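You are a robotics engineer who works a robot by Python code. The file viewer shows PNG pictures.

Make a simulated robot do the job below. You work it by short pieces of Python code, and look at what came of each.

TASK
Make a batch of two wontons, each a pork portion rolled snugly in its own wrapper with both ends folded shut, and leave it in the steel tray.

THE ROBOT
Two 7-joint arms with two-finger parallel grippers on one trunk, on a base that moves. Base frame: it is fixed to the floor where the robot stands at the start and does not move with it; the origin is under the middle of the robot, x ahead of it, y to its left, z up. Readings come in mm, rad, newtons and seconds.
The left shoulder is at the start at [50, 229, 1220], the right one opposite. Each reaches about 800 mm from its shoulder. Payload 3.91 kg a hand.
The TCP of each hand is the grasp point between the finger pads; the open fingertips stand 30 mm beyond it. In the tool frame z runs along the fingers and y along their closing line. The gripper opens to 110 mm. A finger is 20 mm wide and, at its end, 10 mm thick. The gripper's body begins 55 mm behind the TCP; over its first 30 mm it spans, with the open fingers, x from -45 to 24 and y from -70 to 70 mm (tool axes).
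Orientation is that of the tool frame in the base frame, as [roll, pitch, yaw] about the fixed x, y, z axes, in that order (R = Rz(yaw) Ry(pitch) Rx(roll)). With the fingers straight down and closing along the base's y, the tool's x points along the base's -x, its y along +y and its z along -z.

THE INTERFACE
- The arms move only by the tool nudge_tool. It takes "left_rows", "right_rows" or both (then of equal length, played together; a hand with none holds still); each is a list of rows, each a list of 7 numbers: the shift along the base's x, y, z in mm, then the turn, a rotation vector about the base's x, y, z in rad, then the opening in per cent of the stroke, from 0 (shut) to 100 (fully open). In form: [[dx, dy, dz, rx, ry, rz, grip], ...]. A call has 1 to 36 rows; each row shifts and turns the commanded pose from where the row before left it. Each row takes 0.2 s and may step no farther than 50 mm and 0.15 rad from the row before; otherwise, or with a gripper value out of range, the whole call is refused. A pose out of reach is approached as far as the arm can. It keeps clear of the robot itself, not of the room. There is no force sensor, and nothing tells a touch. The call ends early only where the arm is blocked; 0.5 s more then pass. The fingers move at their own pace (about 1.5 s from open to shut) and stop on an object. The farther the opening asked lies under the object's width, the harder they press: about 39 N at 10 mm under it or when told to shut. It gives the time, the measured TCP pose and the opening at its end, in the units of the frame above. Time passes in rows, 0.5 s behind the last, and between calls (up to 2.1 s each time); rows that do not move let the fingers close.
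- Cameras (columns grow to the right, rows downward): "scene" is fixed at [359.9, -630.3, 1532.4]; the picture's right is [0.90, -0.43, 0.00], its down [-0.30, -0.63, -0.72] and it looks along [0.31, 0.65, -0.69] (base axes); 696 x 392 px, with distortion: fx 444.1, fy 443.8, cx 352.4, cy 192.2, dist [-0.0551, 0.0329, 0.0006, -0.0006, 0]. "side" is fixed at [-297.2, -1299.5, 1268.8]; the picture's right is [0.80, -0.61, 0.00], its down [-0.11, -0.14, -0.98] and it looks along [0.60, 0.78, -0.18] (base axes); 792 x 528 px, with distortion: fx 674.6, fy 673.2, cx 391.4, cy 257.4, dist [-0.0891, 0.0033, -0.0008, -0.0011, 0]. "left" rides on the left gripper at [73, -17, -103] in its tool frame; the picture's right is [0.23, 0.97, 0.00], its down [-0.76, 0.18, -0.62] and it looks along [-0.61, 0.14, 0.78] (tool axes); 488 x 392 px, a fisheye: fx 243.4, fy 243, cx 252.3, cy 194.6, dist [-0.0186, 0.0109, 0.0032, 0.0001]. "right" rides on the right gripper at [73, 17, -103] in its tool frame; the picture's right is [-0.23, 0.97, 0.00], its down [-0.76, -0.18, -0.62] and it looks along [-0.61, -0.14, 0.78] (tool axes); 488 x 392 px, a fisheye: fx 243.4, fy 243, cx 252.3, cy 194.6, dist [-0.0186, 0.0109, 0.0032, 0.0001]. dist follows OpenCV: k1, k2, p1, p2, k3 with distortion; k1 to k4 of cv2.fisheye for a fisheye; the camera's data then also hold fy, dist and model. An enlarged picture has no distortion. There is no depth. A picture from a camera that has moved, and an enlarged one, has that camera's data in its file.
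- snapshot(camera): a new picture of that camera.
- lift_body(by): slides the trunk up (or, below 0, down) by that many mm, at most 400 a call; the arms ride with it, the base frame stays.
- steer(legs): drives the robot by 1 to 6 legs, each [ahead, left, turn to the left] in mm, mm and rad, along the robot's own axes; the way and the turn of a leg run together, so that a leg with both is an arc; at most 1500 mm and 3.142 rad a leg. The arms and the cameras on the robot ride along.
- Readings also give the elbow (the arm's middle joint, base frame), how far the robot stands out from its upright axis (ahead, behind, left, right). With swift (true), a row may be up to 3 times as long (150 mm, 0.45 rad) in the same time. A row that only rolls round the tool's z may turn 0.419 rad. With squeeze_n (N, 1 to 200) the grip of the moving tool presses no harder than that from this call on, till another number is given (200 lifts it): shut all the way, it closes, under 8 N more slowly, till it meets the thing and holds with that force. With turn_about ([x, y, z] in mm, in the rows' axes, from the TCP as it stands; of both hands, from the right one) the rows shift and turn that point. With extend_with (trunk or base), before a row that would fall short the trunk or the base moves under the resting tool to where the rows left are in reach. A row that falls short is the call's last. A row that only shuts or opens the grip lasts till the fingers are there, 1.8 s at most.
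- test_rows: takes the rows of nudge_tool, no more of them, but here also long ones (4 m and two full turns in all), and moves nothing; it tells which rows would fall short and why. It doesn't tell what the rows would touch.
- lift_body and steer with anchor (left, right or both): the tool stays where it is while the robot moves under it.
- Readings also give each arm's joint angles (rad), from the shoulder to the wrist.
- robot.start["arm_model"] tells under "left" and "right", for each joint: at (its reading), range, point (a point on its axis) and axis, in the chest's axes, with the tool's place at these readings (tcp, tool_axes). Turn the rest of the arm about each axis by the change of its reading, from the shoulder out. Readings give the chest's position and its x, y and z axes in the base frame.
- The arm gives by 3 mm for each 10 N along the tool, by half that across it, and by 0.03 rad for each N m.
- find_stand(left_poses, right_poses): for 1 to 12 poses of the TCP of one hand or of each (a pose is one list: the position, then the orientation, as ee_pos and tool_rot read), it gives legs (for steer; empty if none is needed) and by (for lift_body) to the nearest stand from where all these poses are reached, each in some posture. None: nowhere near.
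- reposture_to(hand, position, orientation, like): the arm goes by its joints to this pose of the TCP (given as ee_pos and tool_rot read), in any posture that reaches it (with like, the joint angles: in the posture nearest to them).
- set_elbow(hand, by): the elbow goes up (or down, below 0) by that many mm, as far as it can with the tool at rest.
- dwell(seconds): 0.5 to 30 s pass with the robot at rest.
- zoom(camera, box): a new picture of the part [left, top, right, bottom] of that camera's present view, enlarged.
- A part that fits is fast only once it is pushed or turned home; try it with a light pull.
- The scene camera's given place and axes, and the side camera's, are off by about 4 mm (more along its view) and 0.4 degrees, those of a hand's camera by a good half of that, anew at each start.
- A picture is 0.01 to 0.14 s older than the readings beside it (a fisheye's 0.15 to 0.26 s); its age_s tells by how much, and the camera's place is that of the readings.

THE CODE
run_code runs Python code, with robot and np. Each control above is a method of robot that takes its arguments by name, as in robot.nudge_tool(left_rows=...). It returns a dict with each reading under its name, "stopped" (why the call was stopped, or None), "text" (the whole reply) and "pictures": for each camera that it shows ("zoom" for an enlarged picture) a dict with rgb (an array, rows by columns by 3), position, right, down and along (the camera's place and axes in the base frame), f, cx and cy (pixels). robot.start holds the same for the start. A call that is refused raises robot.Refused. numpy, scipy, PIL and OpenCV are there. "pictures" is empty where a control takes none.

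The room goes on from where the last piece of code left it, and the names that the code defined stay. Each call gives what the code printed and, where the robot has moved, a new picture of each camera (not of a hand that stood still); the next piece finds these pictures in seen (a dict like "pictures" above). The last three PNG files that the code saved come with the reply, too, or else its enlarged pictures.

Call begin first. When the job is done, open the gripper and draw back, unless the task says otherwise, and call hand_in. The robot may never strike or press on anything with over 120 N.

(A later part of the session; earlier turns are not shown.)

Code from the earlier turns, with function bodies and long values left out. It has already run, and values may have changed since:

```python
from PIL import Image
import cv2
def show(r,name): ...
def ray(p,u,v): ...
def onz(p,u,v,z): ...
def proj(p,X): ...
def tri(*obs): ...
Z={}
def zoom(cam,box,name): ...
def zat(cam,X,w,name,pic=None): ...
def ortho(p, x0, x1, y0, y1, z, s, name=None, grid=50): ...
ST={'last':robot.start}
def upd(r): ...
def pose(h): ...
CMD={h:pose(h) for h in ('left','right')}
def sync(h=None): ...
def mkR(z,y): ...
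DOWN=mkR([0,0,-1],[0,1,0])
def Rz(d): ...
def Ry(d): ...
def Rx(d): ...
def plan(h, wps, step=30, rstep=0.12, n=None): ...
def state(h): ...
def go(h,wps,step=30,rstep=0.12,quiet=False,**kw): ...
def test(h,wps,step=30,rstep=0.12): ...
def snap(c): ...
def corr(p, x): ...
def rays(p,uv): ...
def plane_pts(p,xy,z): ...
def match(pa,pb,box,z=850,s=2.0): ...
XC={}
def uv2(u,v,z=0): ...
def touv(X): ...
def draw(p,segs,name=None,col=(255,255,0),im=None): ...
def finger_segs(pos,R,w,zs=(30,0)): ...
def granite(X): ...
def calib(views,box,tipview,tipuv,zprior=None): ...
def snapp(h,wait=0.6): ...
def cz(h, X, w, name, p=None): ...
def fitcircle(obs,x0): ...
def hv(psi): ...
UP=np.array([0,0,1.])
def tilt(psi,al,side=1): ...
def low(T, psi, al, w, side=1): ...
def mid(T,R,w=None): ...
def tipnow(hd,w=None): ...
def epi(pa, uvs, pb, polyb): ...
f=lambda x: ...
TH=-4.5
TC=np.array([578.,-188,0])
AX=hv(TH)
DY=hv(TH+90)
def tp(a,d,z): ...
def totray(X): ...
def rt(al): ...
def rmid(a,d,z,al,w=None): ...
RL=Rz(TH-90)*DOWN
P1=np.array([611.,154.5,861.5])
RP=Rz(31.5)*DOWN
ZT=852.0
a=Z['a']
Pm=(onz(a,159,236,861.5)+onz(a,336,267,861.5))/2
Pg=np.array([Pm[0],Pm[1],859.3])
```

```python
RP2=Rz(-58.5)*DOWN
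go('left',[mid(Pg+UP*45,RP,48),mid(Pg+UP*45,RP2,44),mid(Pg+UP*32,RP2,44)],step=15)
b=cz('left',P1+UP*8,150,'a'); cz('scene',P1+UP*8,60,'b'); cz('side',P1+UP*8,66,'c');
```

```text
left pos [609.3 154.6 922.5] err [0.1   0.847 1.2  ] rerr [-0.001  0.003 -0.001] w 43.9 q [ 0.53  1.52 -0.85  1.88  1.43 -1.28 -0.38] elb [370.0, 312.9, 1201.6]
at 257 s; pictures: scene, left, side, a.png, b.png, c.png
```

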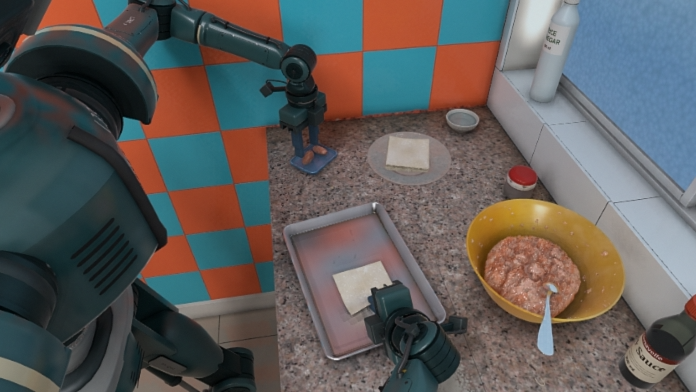

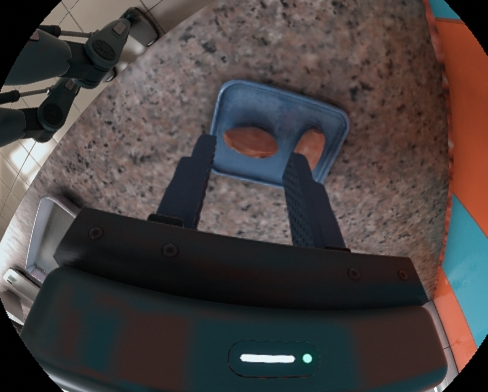

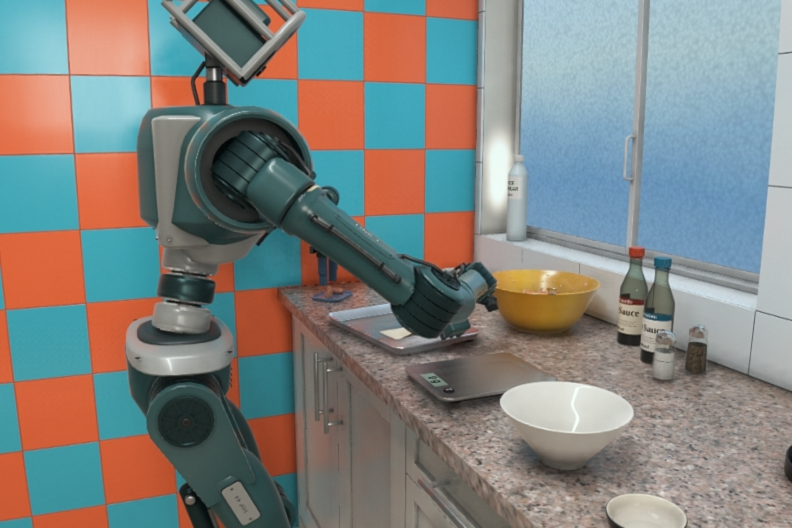

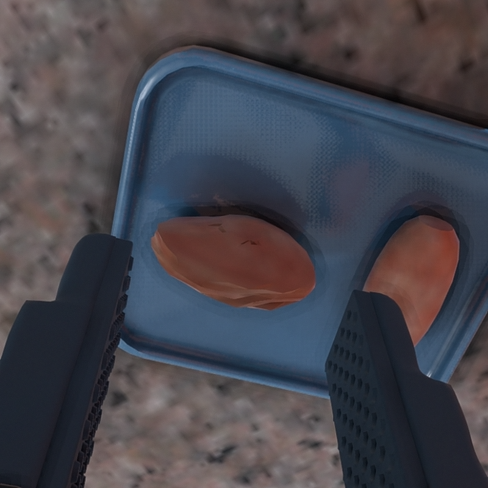

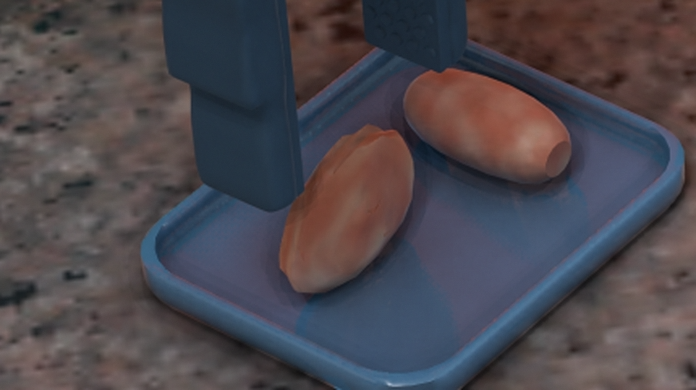

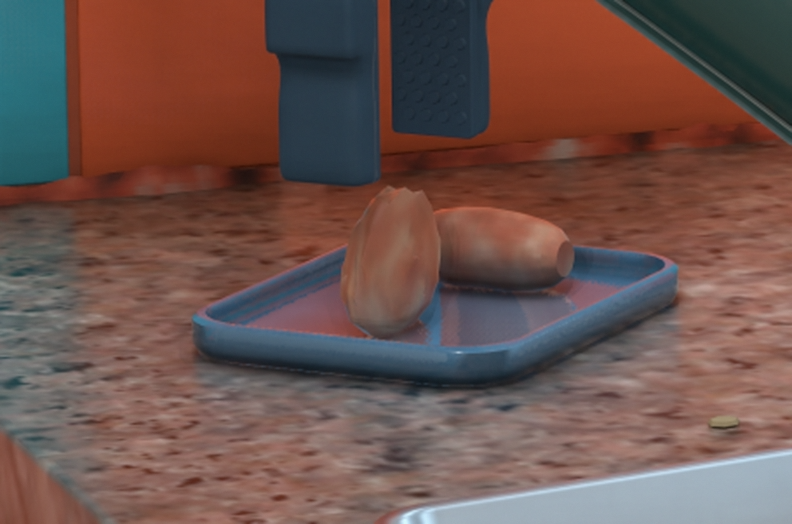

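```python
a,b,c=Z['a'],Z['b'],Z['c']
Pc,e=tri((a,234,262),(b,345,209),(c,390,262)); print(Pc,e)
print(onz(a,151,240,Pc[2]),onz(a,317,277,Pc[2]))
go('left',[mid([Pc[0],Pc[1],893],RP2,0)],step=10,quiet=True); go('left',[(None,None,0)],quiet=True)
go('left',[mid([Pc[0],Pc[1],884],RP2,0),mid([Pc[0],Pc[1],875],RP2,0)],step=2); print(tipnow('left'))
cz('side',Pc,66,'a')
go('left',[mid([Pc[0],Pc[1],890],RP2,0)],step=4)
cz('side',Pc,66,'b'); cz('scene',Pc,60,'c');
```

```text
[609.367 152.743 868.444] [0.5, 0.9, 1.1]
[592.106 142.912 868.444] [626.927 164.006 868.444]
left pos [609.6 154.3 907.7] err [0.233 1.557 2.7  ] rerr [-0.001  0.003  0.003] w 0.0 q [ 0.52  1.49 -0.87  1.86  1.4  -1.26 -0.38] elb [370.1, 309.8, 1194.7]
(array([609.518, 154.285, 877.7  ]), array([609.518, 154.285, 877.7  ]))
left pos [609.1 153.6 922. ] err [-0.267  0.857  2.   ] rerr [0.    0.002 0.003] w 0.0 q [ 0.53  1.52 -0.85  1.87  1.43 -1.28 -0.38] elb [371.1, 311.2, 1196.0]
at 264 s; pictures: scene, left, side, a.png, b.png, c.png
```

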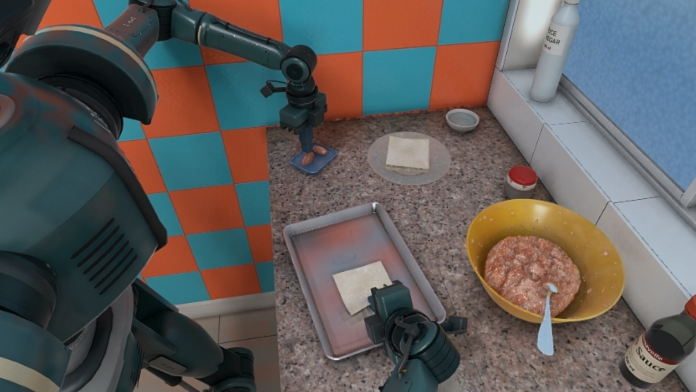

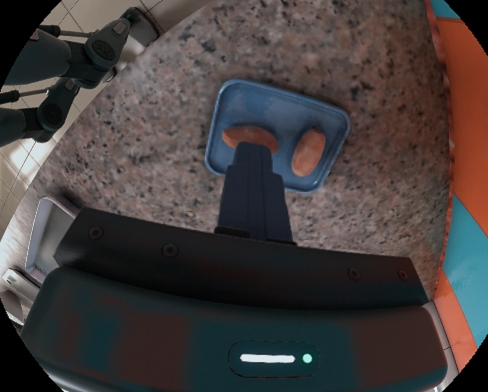

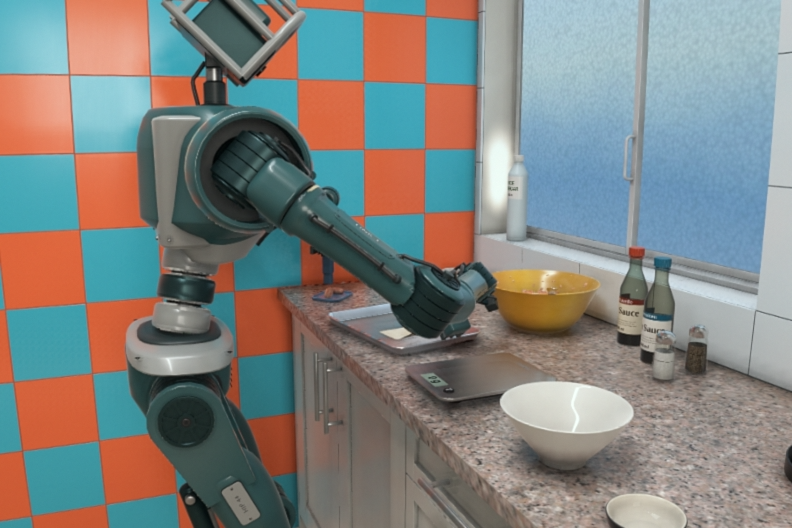

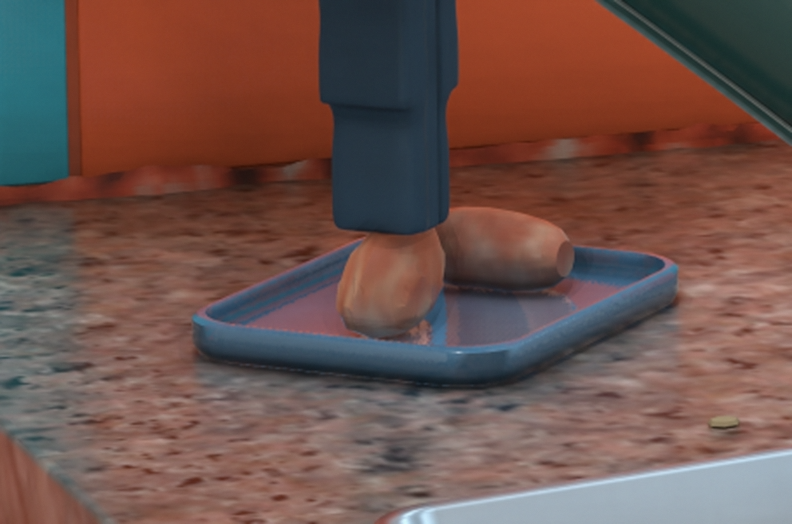

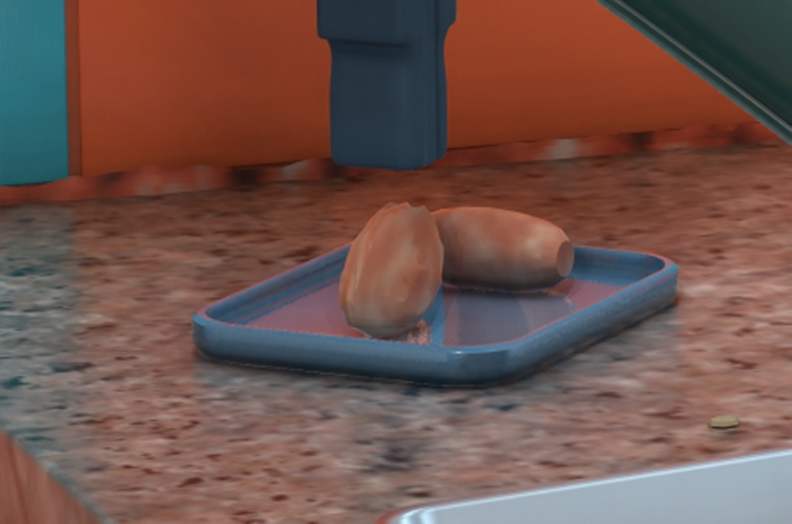

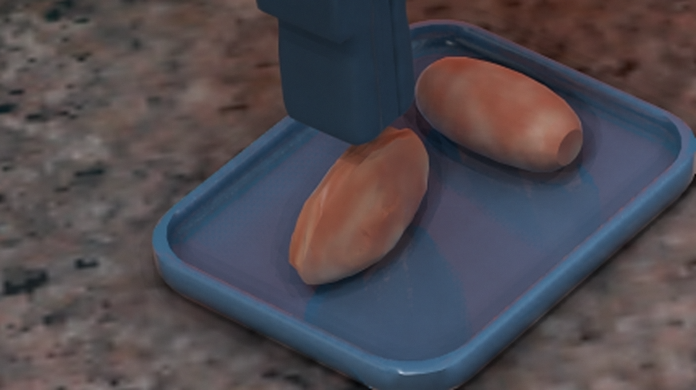

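```python
def porkview(n1='a',n2='b',n3=None):
    cz('side',Pc,66,n1); cz('scene',Pc,60,n2)
    if n3: cz('left',Pc,150,n3)
Pc=np.array([609.2,152.5,866.])
go('left',[(None,None,49)],quiet=True)
go('left',[mid([Pc[0],Pc[1],859],RP2,49)],step=6); print(tipnow('left'))
go('left',[(None,None,w) for w in (44,40,36,32,28)],quiet=True); upd(robot.dwell(seconds=1)); state('left')
cz('left',Pc,150,'c')
go('left',[(None,None,42)],quiet=True)
go('left',[mid([Pc[0],Pc[1],895],RP2,42)],step=8)
porkview()
```

```text
left pos [609.8 153.5 890.8] err [0.6 1.  1.8] rerr [-0.001  0.003  0.003] w 48.8 q [ 0.49  1.47 -0.88  1.83  1.38 -1.23 -0.38] elb [373.4, 304.9, 1182.3]
(array([588.958, 140.665, 860.863]), array([630.479, 166.305, 860.737]))
left pos [609.7 153.5 890.8] err [0.5 1.  1.8] rerr [-0.001  0.003  0.003] w 28.4 q [ 0.49  1.47 -0.88  1.83  1.38 -1.23 -0.38] elb [373.4, 304.9, 1182.3]
left pos [611.3 154.3 925.4] err [2.1 1.8 0.4] rerr [-0.001  0.003  0.003] w 42.3 q [ 0.53  1.52 -0.84  1.88  1.43 -1.3  -0.38] elb [367.7, 311.1, 1199.2]
at 273 s; pictures: scene, left, side, c.png, a.png, b.png
```

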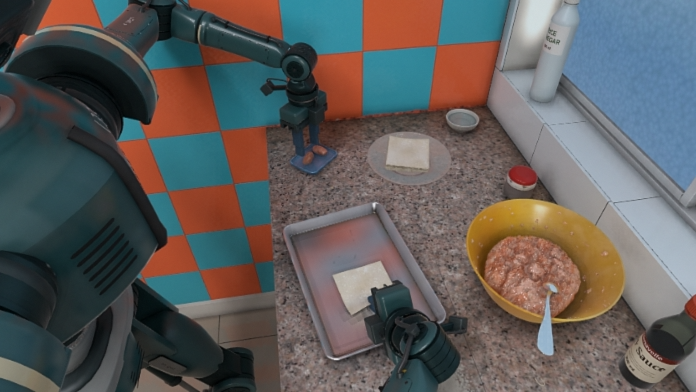

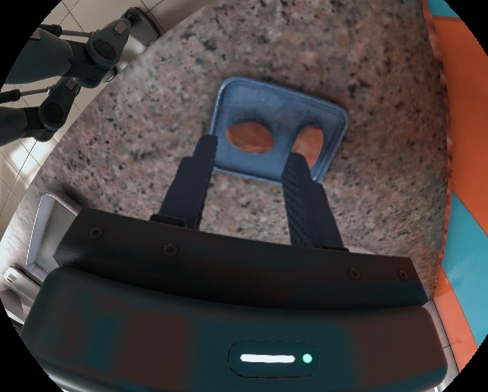

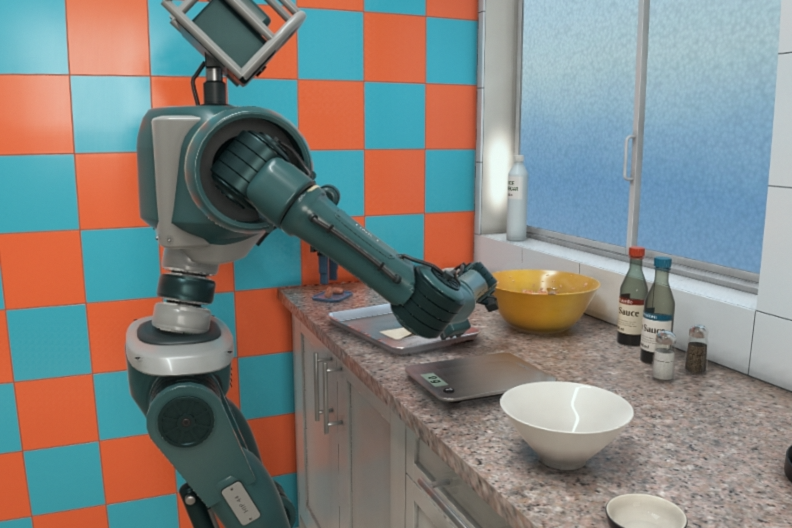

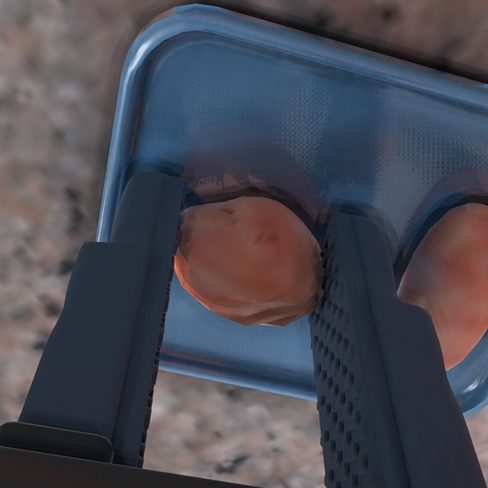

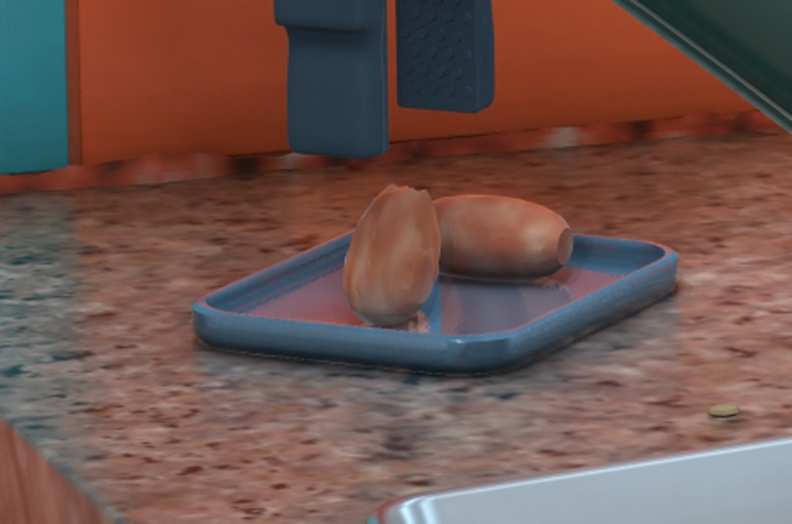

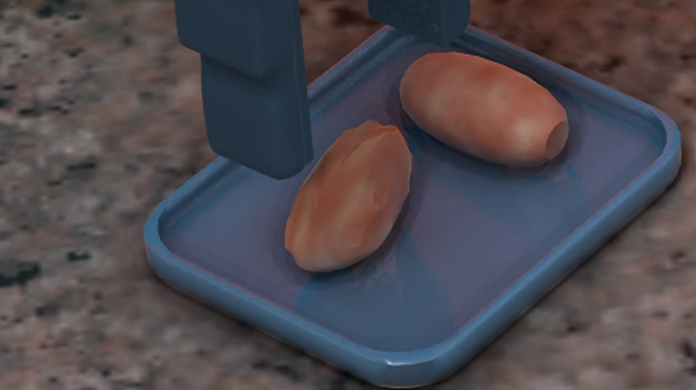

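```python
def toppress(P,R,z,hold=3):
    go('left',[(None,None,0)],quiet=True)
    go('left',[mid([P[0],P[1],886],R,0),mid([P[0],P[1],z],R,0)],step=3,quiet=True); upd(robot.dwell(seconds=hold)); print(tipnow('left')[0])
    go('left',[mid([P[0],P[1],892],R,0)],step=4,quiet=True)
def sidepress(P,R,w0,w1,z=858,hold=3):
    go('left',[mid([P[0],P[1],892],R,w0)],quiet=True); go('left',[(None,None,w0)],quiet=True)
    go('left',[mid([P[0],P[1],z],R,w0)],step=6,quiet=True)
    n=max(1,int((w0-w1)//4))
    go('left',[(None,None,w) for w in np.linspace(w0,w1,n+1)[1:]],quiet=True); upd(robot.dwell(seconds=hold)); print(tipnow('left')[0],ST['last']['left_gripper_width'])
    go('left',[(None,None,min(w0,w1+14))],quiet=True)
    go('left',[mid([P[0],P[1],895],R,None)],step=8,quiet=True)
Pc=np.array([608.8,152.,866.])
toppress(Pc,RP2,869.5)
cz('scene',Pc,60,'c')
sidepress(Pc-[0.5,0.3,0],RP2,44,20)
porkview()
```

```text
[610.076 152.358 872.   ]
[600.062 146.728 859.737] 20.3
at 302 s; pictures: scene, left, side, c.png, a.png, b.png
```

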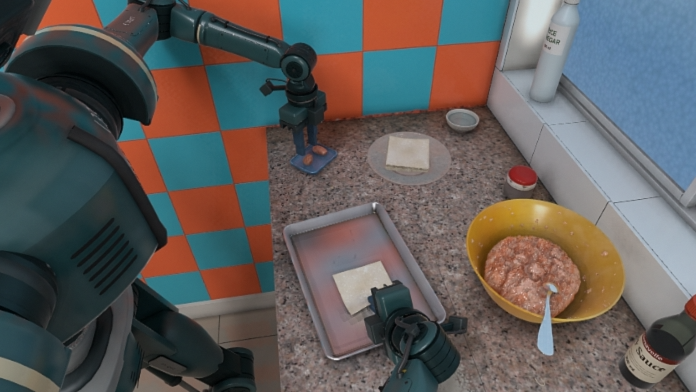

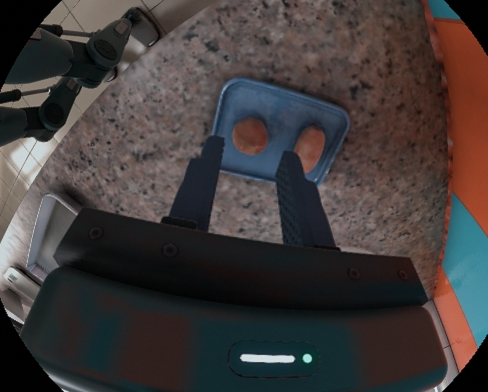

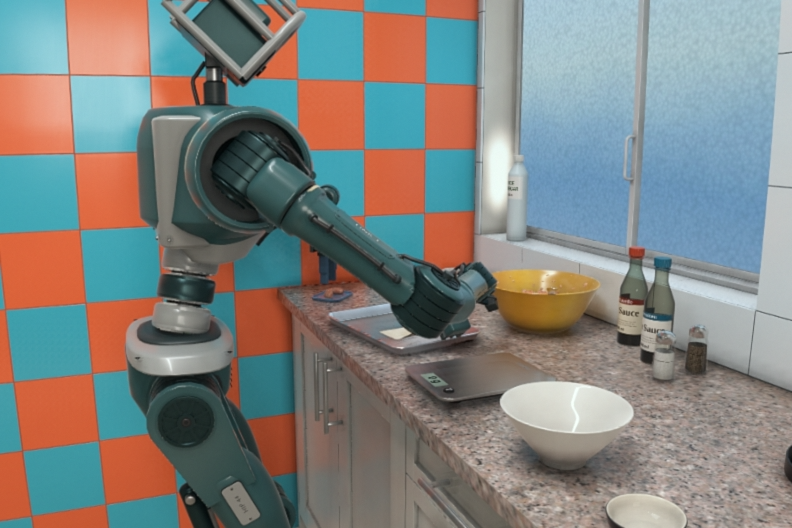

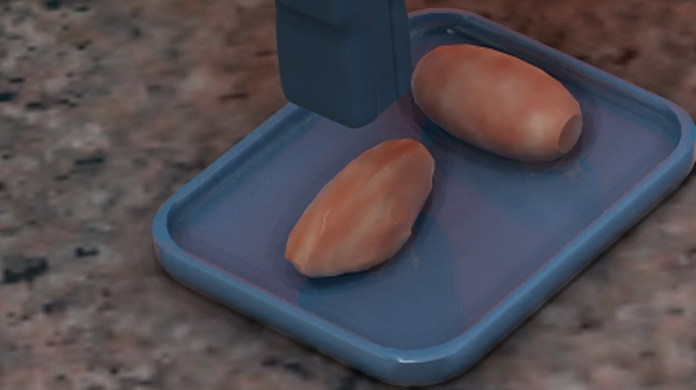

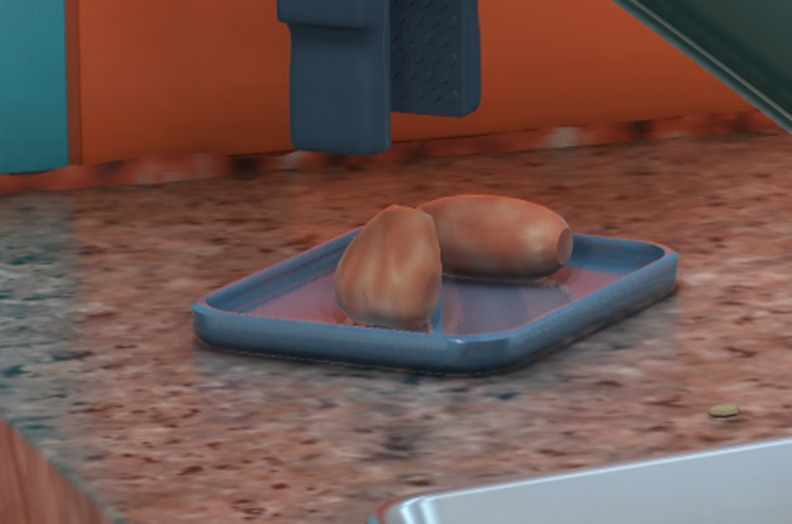

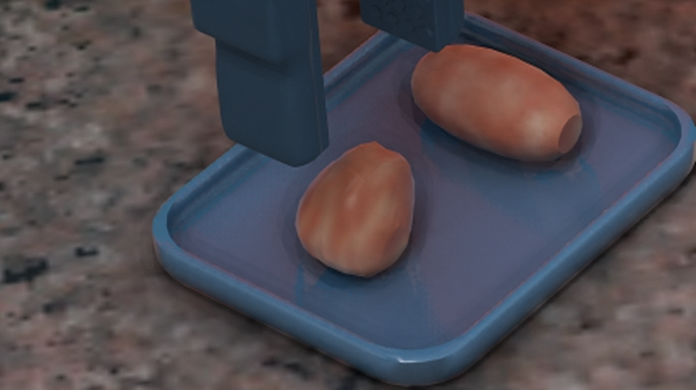

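```python
a,b=Z['a'],Z['b']
Pc,e=tri((a,389,268),(b,355,210)); print(Pc,e)
Pc=Pc-[0.8,0.6,0]
toppress(Pc,RP2,865.5)
cz('scene',Pc,60,'c')
sidepress(Pc,RP2,38,15,z=855)
porkview()
```

```text
[606.915 149.208 865.4  ] [1.2, 1.2]
[608.108 149.543 868.   ]
[599.928 145.412 858.328] 15.5
at 322 s; pictures: scene, left, side, c.png, a.png, b.png
```

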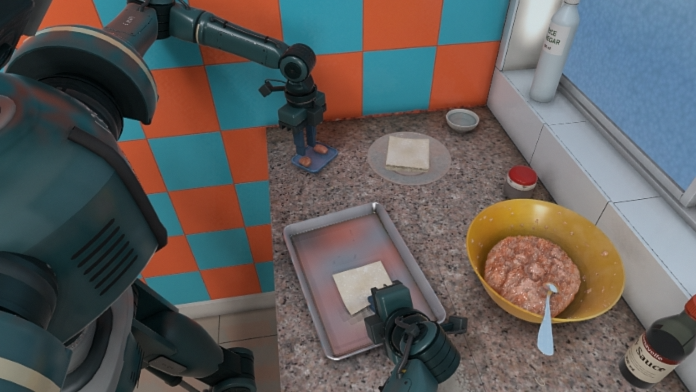

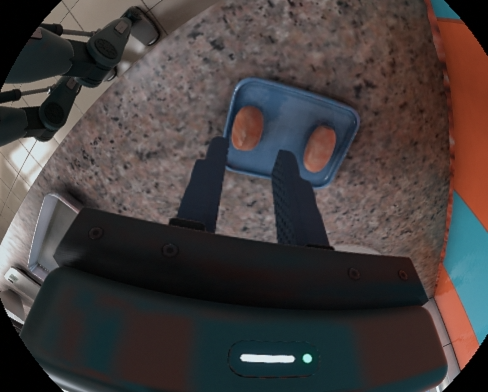

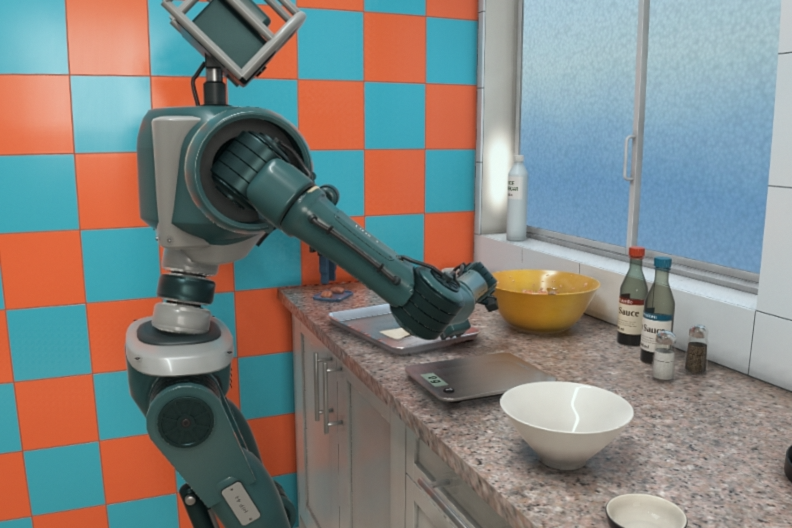

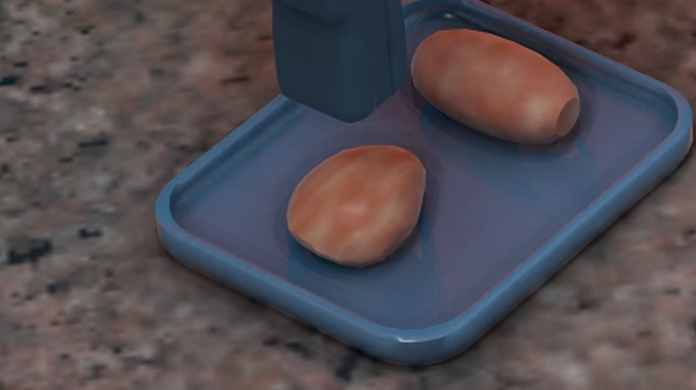

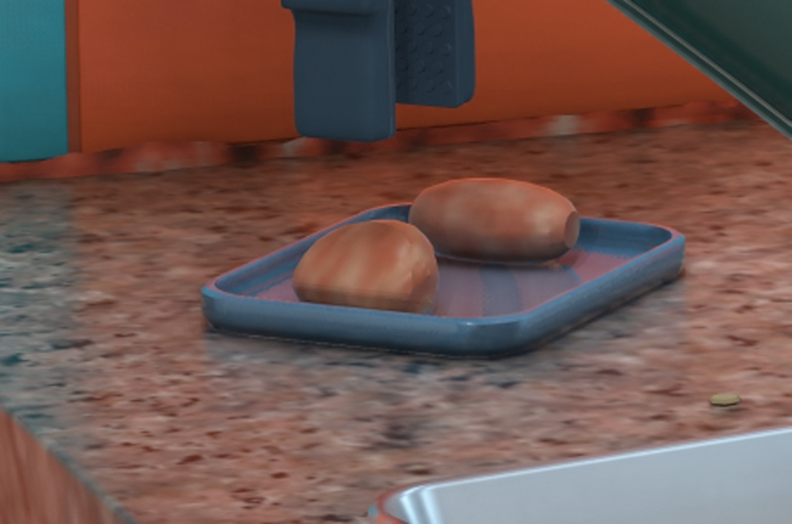

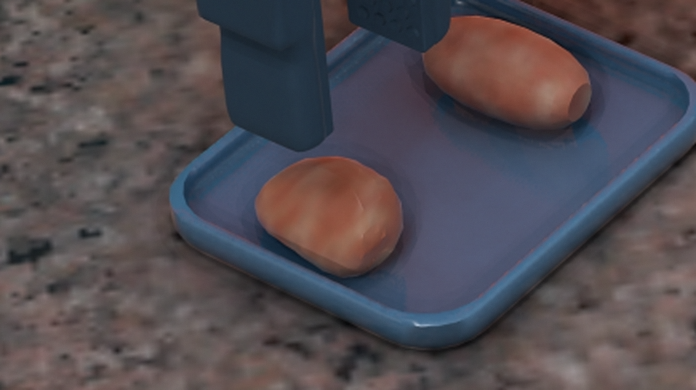

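```python
a,b=Z['a'],Z['b']; c=cz('left',Pc,150,'c')
Pc,e=tri((a,366,268),(b,329,216)); print(Pc,e)
uv=proj(c,Pc)[0]; print(uv)
pl=corr(snapp('left'),XC['left']); print(onz(pl,248,128,863.5))
Pc=(Pc+onz(pl,248,128,863.5))/2-[0.5,0.8,0]
go('left',[mid([Pc[0],Pc[1],892],RP2,32)],quiet=True); go('left',[(None,None,32)],quiet=True)
go('left',[mid([Pc[0],Pc[1],858.3],RP2,32)],step=6); print(tipnow('left'))
cz('side',Pc,66,'a')
go('left',[(None,None,w) for w in (26,21,16.5)],quiet=True)
go('left',[mid([Pc[0],Pc[1],880],RP2,None)],step=5)
cz('side',Pc+UP*10,66,'b'); cz('left',Pc+UP*20,150,'c');
```

```text
[599.595 146.259 864.161] [1.6, 1.6]
[218.87  251.209]
[601.764 152.406 863.5  ]
left pos [600.9 149.7 888.8] err [0.72  1.168 0.5  ] rerr [-0.002 -0.004  0.001] w 31.7 q [ 0.48  1.49 -0.89  1.88  1.37 -1.2  -0.34] elb [371.2, 308.8, 1191.1]
(array([587.527, 141.338, 858.759]), array([614.532, 157.939, 858.841]))
left pos [601.3 149.4 912.4] err [1.12  0.868 2.4  ] rerr [-0.002 -0.003 -0.001] w 16.7 q [ 0.51  1.52 -0.87  1.91  1.41 -1.24 -0.35] elb [368.3, 311.4, 1200.5]
at 331 s; pictures: scene, left, side, a.png, b.png, c.png
```

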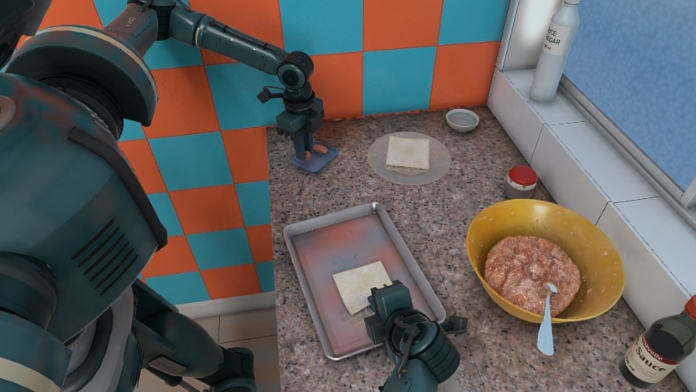

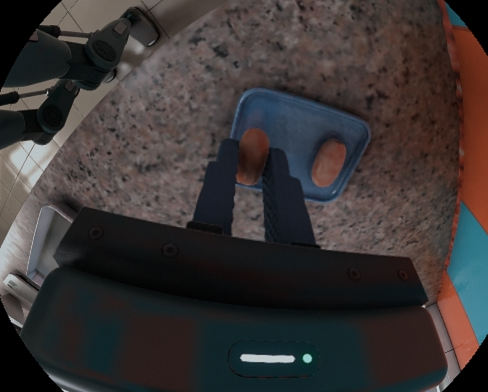

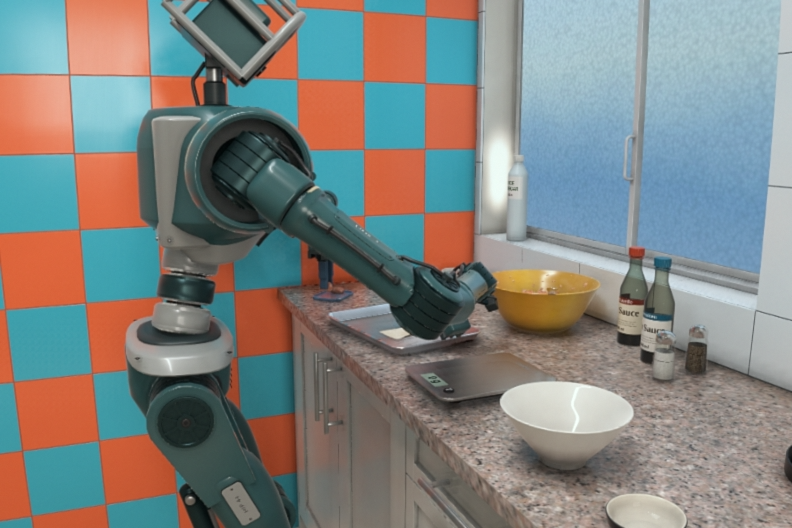

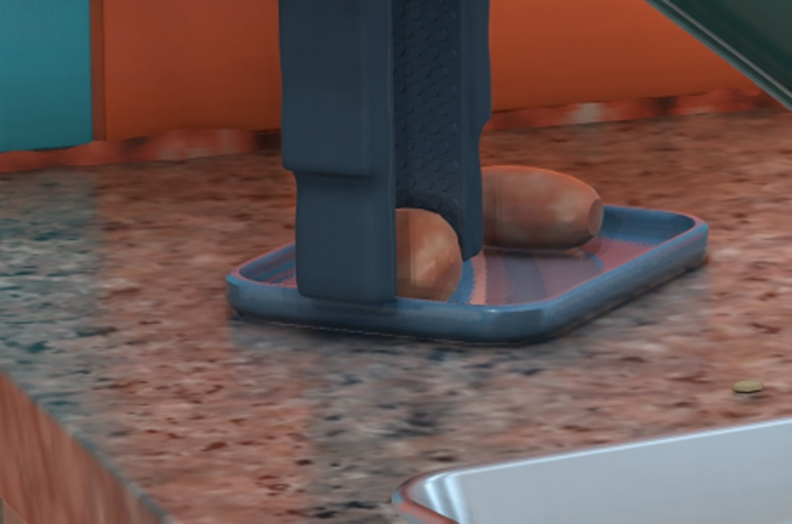

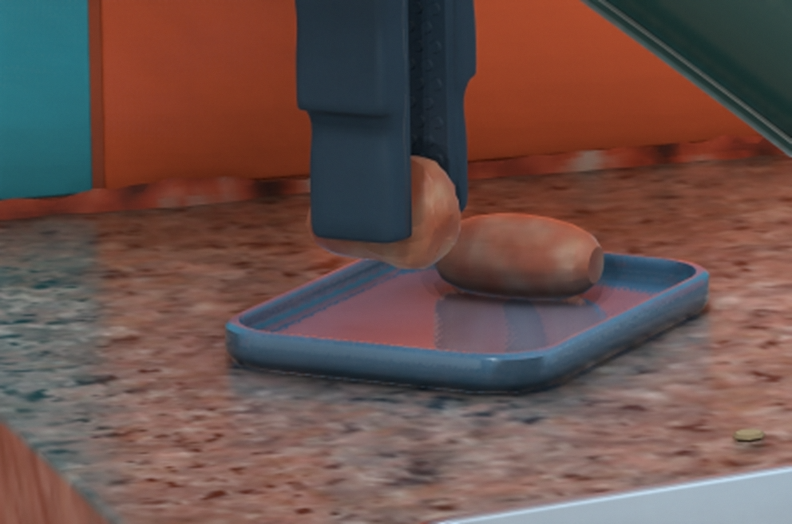

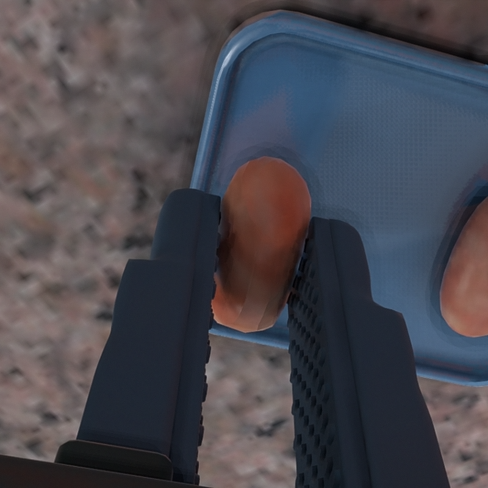

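```python
RL0=Rz(TH)*DOWN
go('left',[mid([600,120,905],RP2,None),mid(tp(0,70,50),RL0,None),mid(tp(0,70,5),RL0,None)],step=14,rstep=0.1)
go('left',[(None,None,32)],quiet=True)
go('left',[mid(tp(0,70,38),RL0,32)],step=8,quiet=True)
Pc=tp(0,70,11)
cz('left',Pc,150,'c')
toppress(Pc-[1,0,0],RL0,864.5)
go('left',[mid(tp(0,70,45),RL0,32)],step=8,quiet=True)
porkview()
```

```text
left pos [ 585.  -115.3  887.6] err [1.508 2.916 0.6  ] rerr [-0.003 -0.001 -0.   ] w 16.7 q [ 0.76  0.74 -1.02  1.92  1.01 -1.69  1.18] elb [476.5, 163.6, 1053.8]
[ 584.324 -116.68   866.1  ]
at 349 s; pictures: scene, left, side, c.png, a.png, b.png
```

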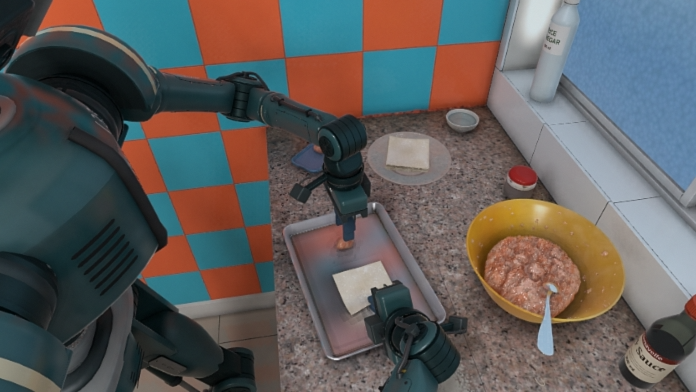

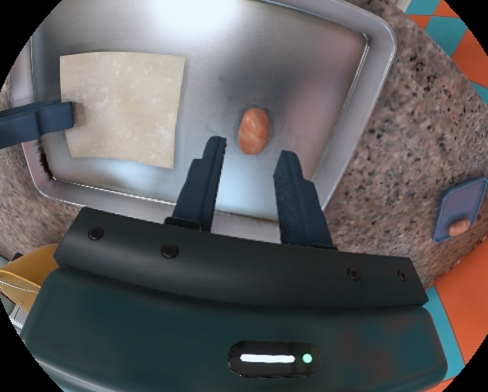

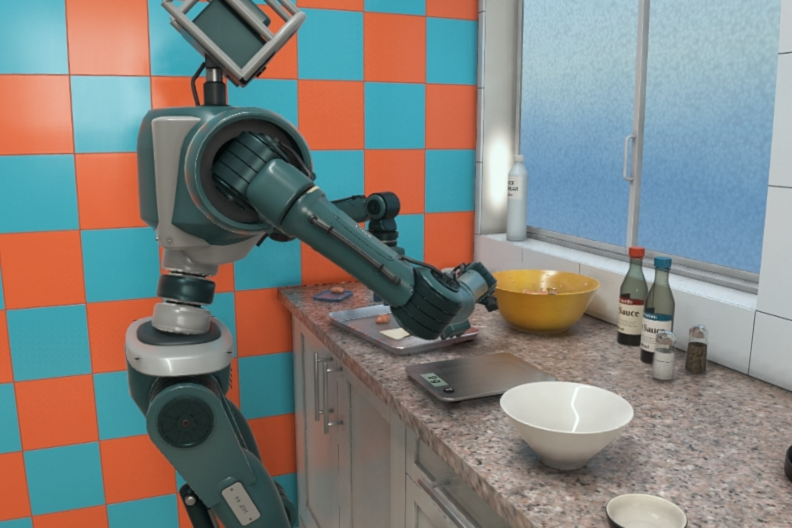

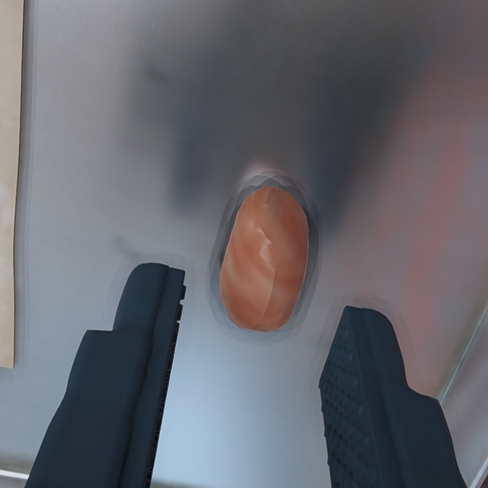

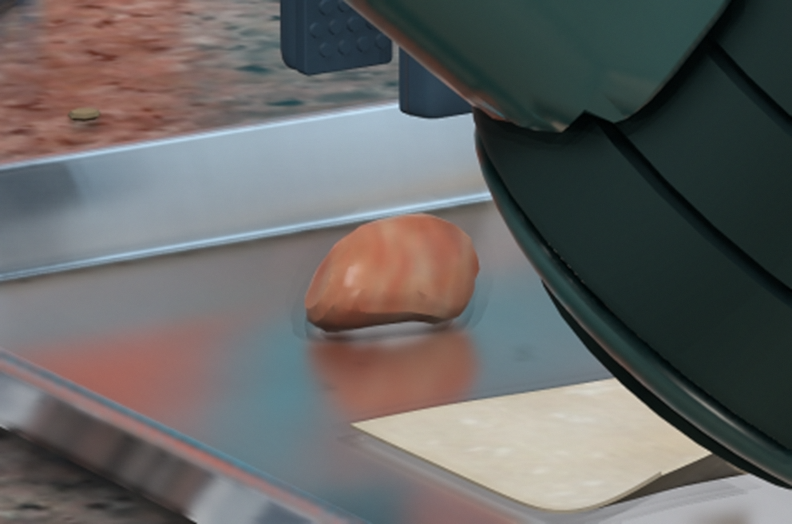

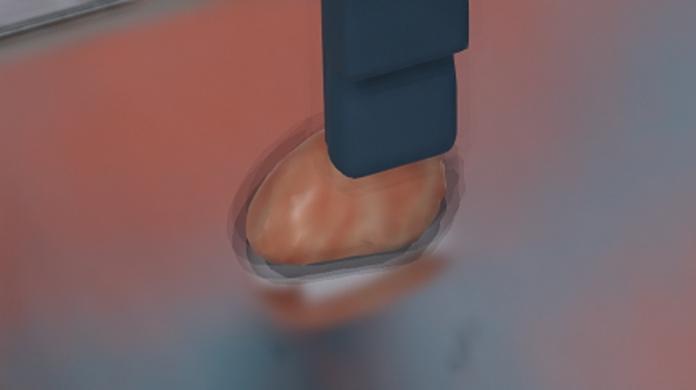

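```python
pl=corr(seen['left']|{'tcp':pose('left')},XC['left']); Pc=onz(pl,254,130,861.5); print(totray(Pc))
Pc=Pc-[1,2,0]
sidepress(Pc,RL0,34,14.5,z=853.5)
toppress(Pc,RL0,864.5)
go('left',[mid(Pc+UP*36,RL0,50)],step=8,quiet=True)
porkview('a','b','c')
```

```text
[-3.445 73.292  9.5  ]
[ 581.014 -121.622  855.534] 14.4
[ 581.515 -114.29   865.501]
at 369 s; pictures: scene, left, side, a.png, b.png, c.png
```

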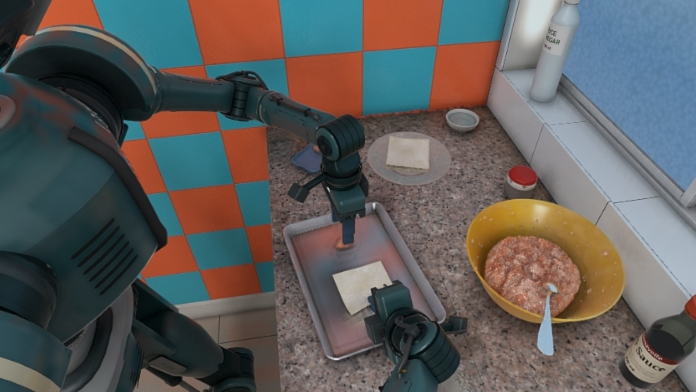

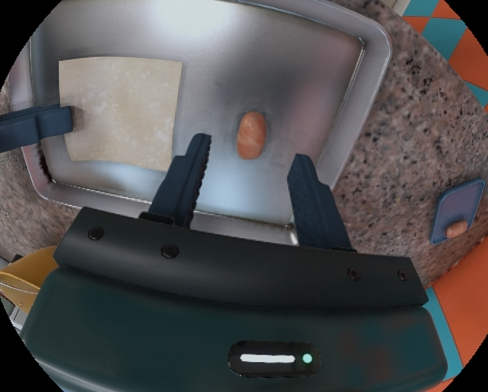

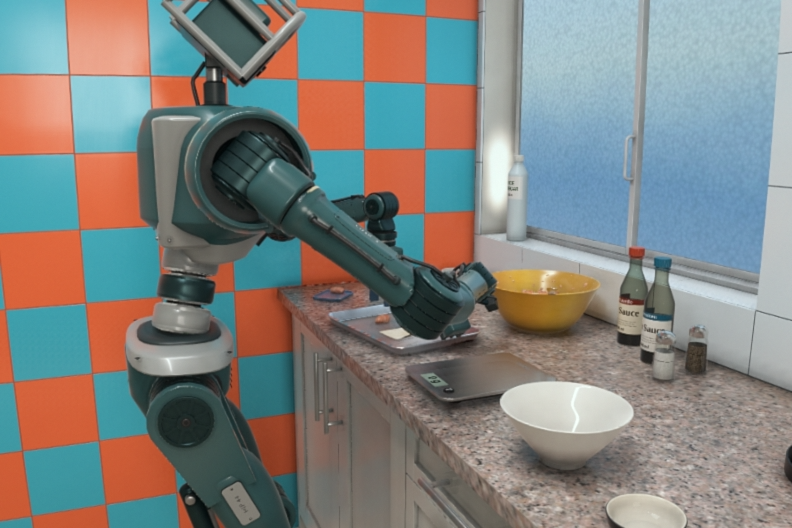

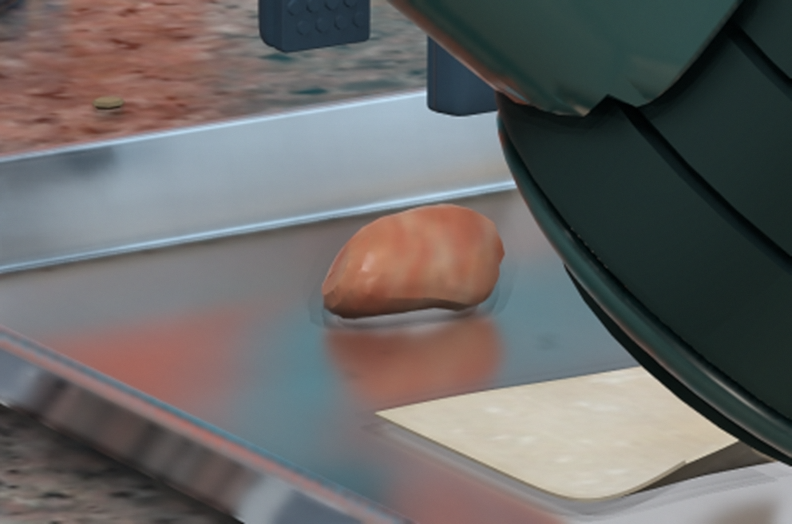

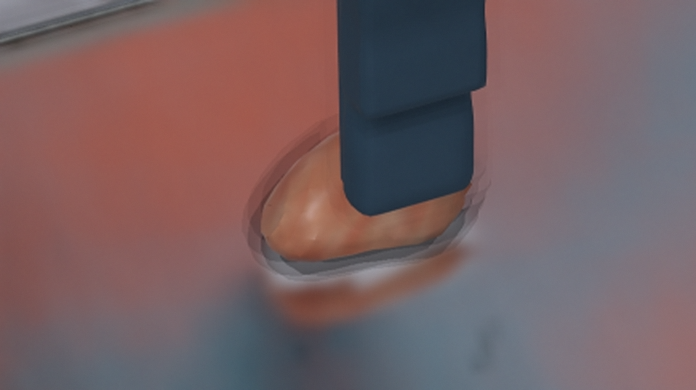

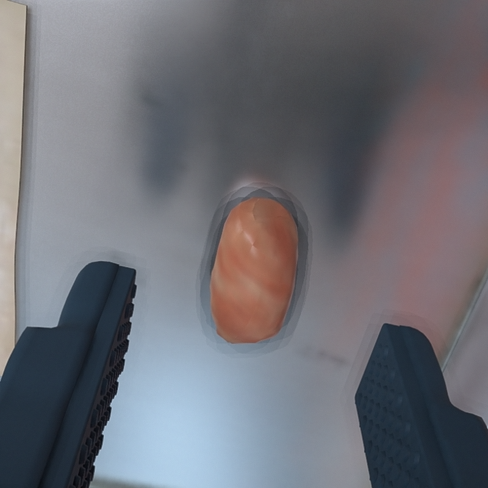

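```python
def tortho(p,a0,a1,d0,d1,z,s=5,grid=10,name=None):
    # up=+a (away), left=+d
    As=np.arange(a1,a0,-1/s); Ds=np.arange(d1,d0,-1/s)
    AA,DD=np.meshgrid(As,Ds,indexing='ij')
    P=TC+AA.reshape(-1,1)*AX+DD.reshape(-1,1)*DY+UP*(ZT+z)
    uv=proj(p,P).astype(np.float32).reshape(AA.shape+(2,))
    im=np.ascontiguousarray(cv2.remap(p['rgb'],uv[...,0],uv[...,1],cv2.INTER_CUBIC))
    if grid:
        ov=im.copy()
        for x in np.arange(np.ceil(a0/grid)*grid,a1,grid):
            r=int((a1-x)*s); cv2.line(ov,(0,r),(im.shape[1],r),(0,255,255),1)
        for y in np.arange(np.ceil(d0/grid)*grid,d1,grid):
            c=int((d1-y)*s); cv2.line(ov,(c,0),(c,im.shape[0]),(0,255,255),1)
        im=cv2.addWeighted(im,0.8,ov,0.2,0)
        for x in np.arange(np.ceil(a0/grid)*grid,a1,grid):
            r=int((a1-x)*s); cv2.putText(im,str(int(x)),(2,r+4),0,0.38,(0,0,255),1)
        for y in np.arange(np.ceil(d0/grid)*grid,d1,grid):
            c=int((d1-y)*s); cv2.putText(im,str(int(y)),(c-8,12),0,0.38,(0,0,255),1)
    if name: Image.fromarray(im).save(name+'.png')
    return im
pl=corr(snapp('left'),XC['left'])
for uv in [(181,62),(170,171)]: print(totray(onz(pl,*uv,853)))
c=Z['c']
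print([totray(onz(c,*uv,861.5)) for uv in [(259,198),(247,343),(211,275),(298,265)]])
tortho(pl,-65,65,-100,100,1,name='a');
```

```text
[-47.748  11.223   1.   ]
[49.023 10.714  1.   ]
[array([-21.929,  70.541,   9.5  ]), array([17.751, 76.626,  9.5  ]), array([ 0.258, 63.064,  9.5  ]), array([-7.579, 84.271,  9.5  ])]
at 369 s; pictures: scene, side, a.png
```

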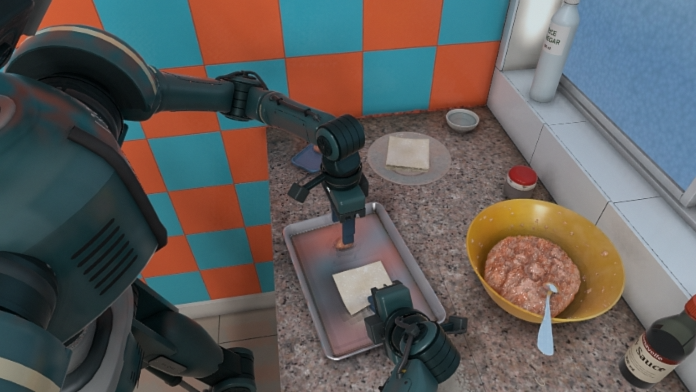

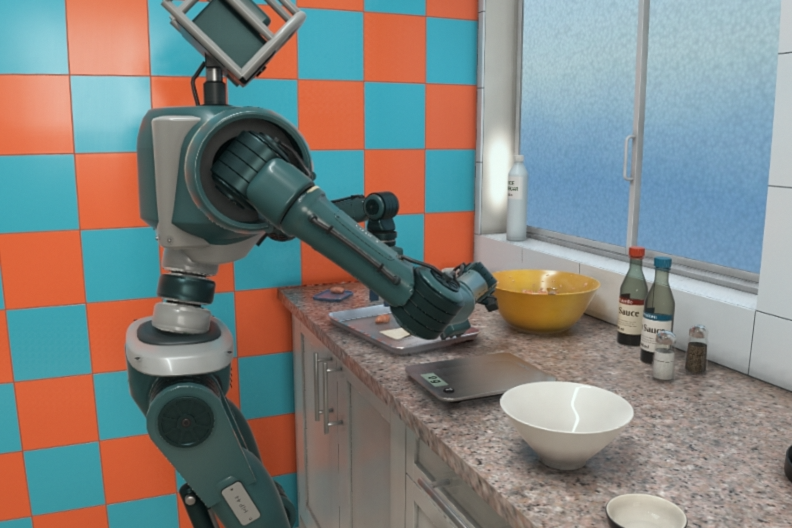

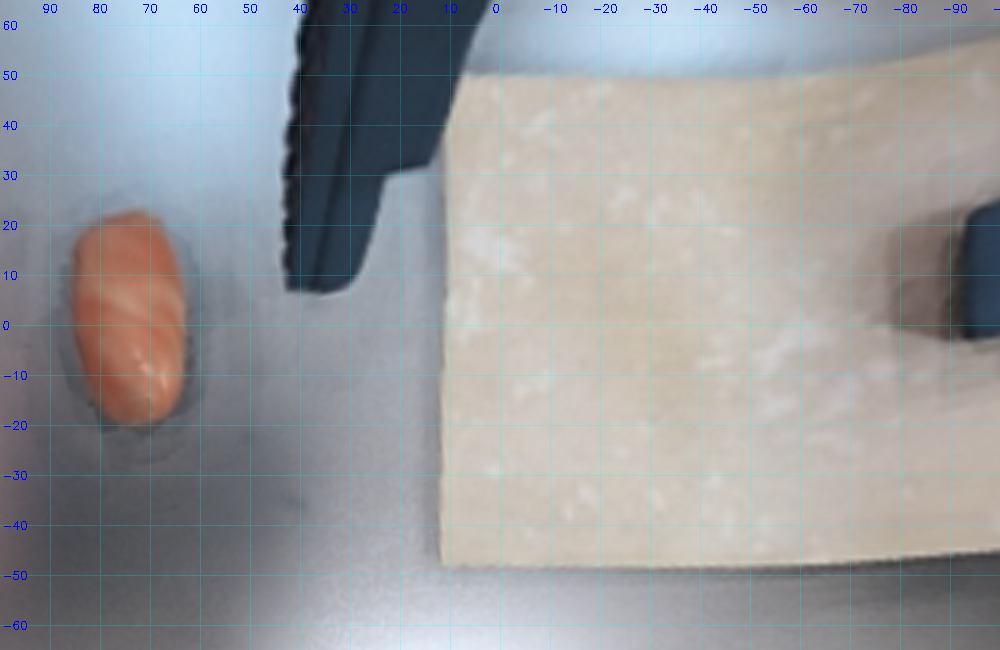

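```python
def bias(h,b): CMD[h]=(CMD[h][0]+np.array(b,float),CMD[h][1])
bias('left',[1.1,1.9,1.4]); bias('right',[1.6,-0.5,2.0])
def lt(al): return tilt(TH-90,al,-1)[0]     # left hand, camera toward the robot, fingers leaning to the right for al>0
print(np.round(lt(0).as_matrix(),2))
Rp=Rz(4)*RL0
go('left',[mid(tp(-2.5,73.5,30),Rp,32)],step=10,quiet=True)
go('left',[mid(tp(-2.5,73.5,4.5),Rp,32)],step=6)
go('left',[(None,None,w) for w in (26,21,16.5)],quiet=True)
go('left',[mid(tp(-2.5,73.5,25),Rp,None),mid(tp(0.7,0,25),lt(15),None),mid(tp(0.7,-32.5,20),lt(15),None)],step=8,rstep=0.06)
cz('left',tp(0,-32,15),200,'a'); cz('right',tp(0,-32,15),200,'b'); cz('scene',tp(0,-32,15),110,'c');
```

```text
[[-1.    0.08  0.  ]
 [ 0.08  1.    0.  ]
 [ 0.    0.   -1.  ]]
left pos [ 581.1 -115.2  885.4] err [-0.174 -0.67  -1.1  ] rerr [-0.002  0.005 -0.003] w 32.1 q [ 0.73  0.74 -1.01  1.92  1.   -1.7   1.24] elb [472.0, 164.3, 1047.9]
left pos [ 577.5 -212.1  899.9] err [ 0.743  0.614 -1.078] rerr [ 0.006 -0.     0.004] w 16.1 q [ 0.75  0.57 -0.99  1.85  1.02 -1.55  1.22] elb [482.9, 114.7, 1028.9]
at 379 s; pictures: scene, left, side, a.png, b.png, c.png
```

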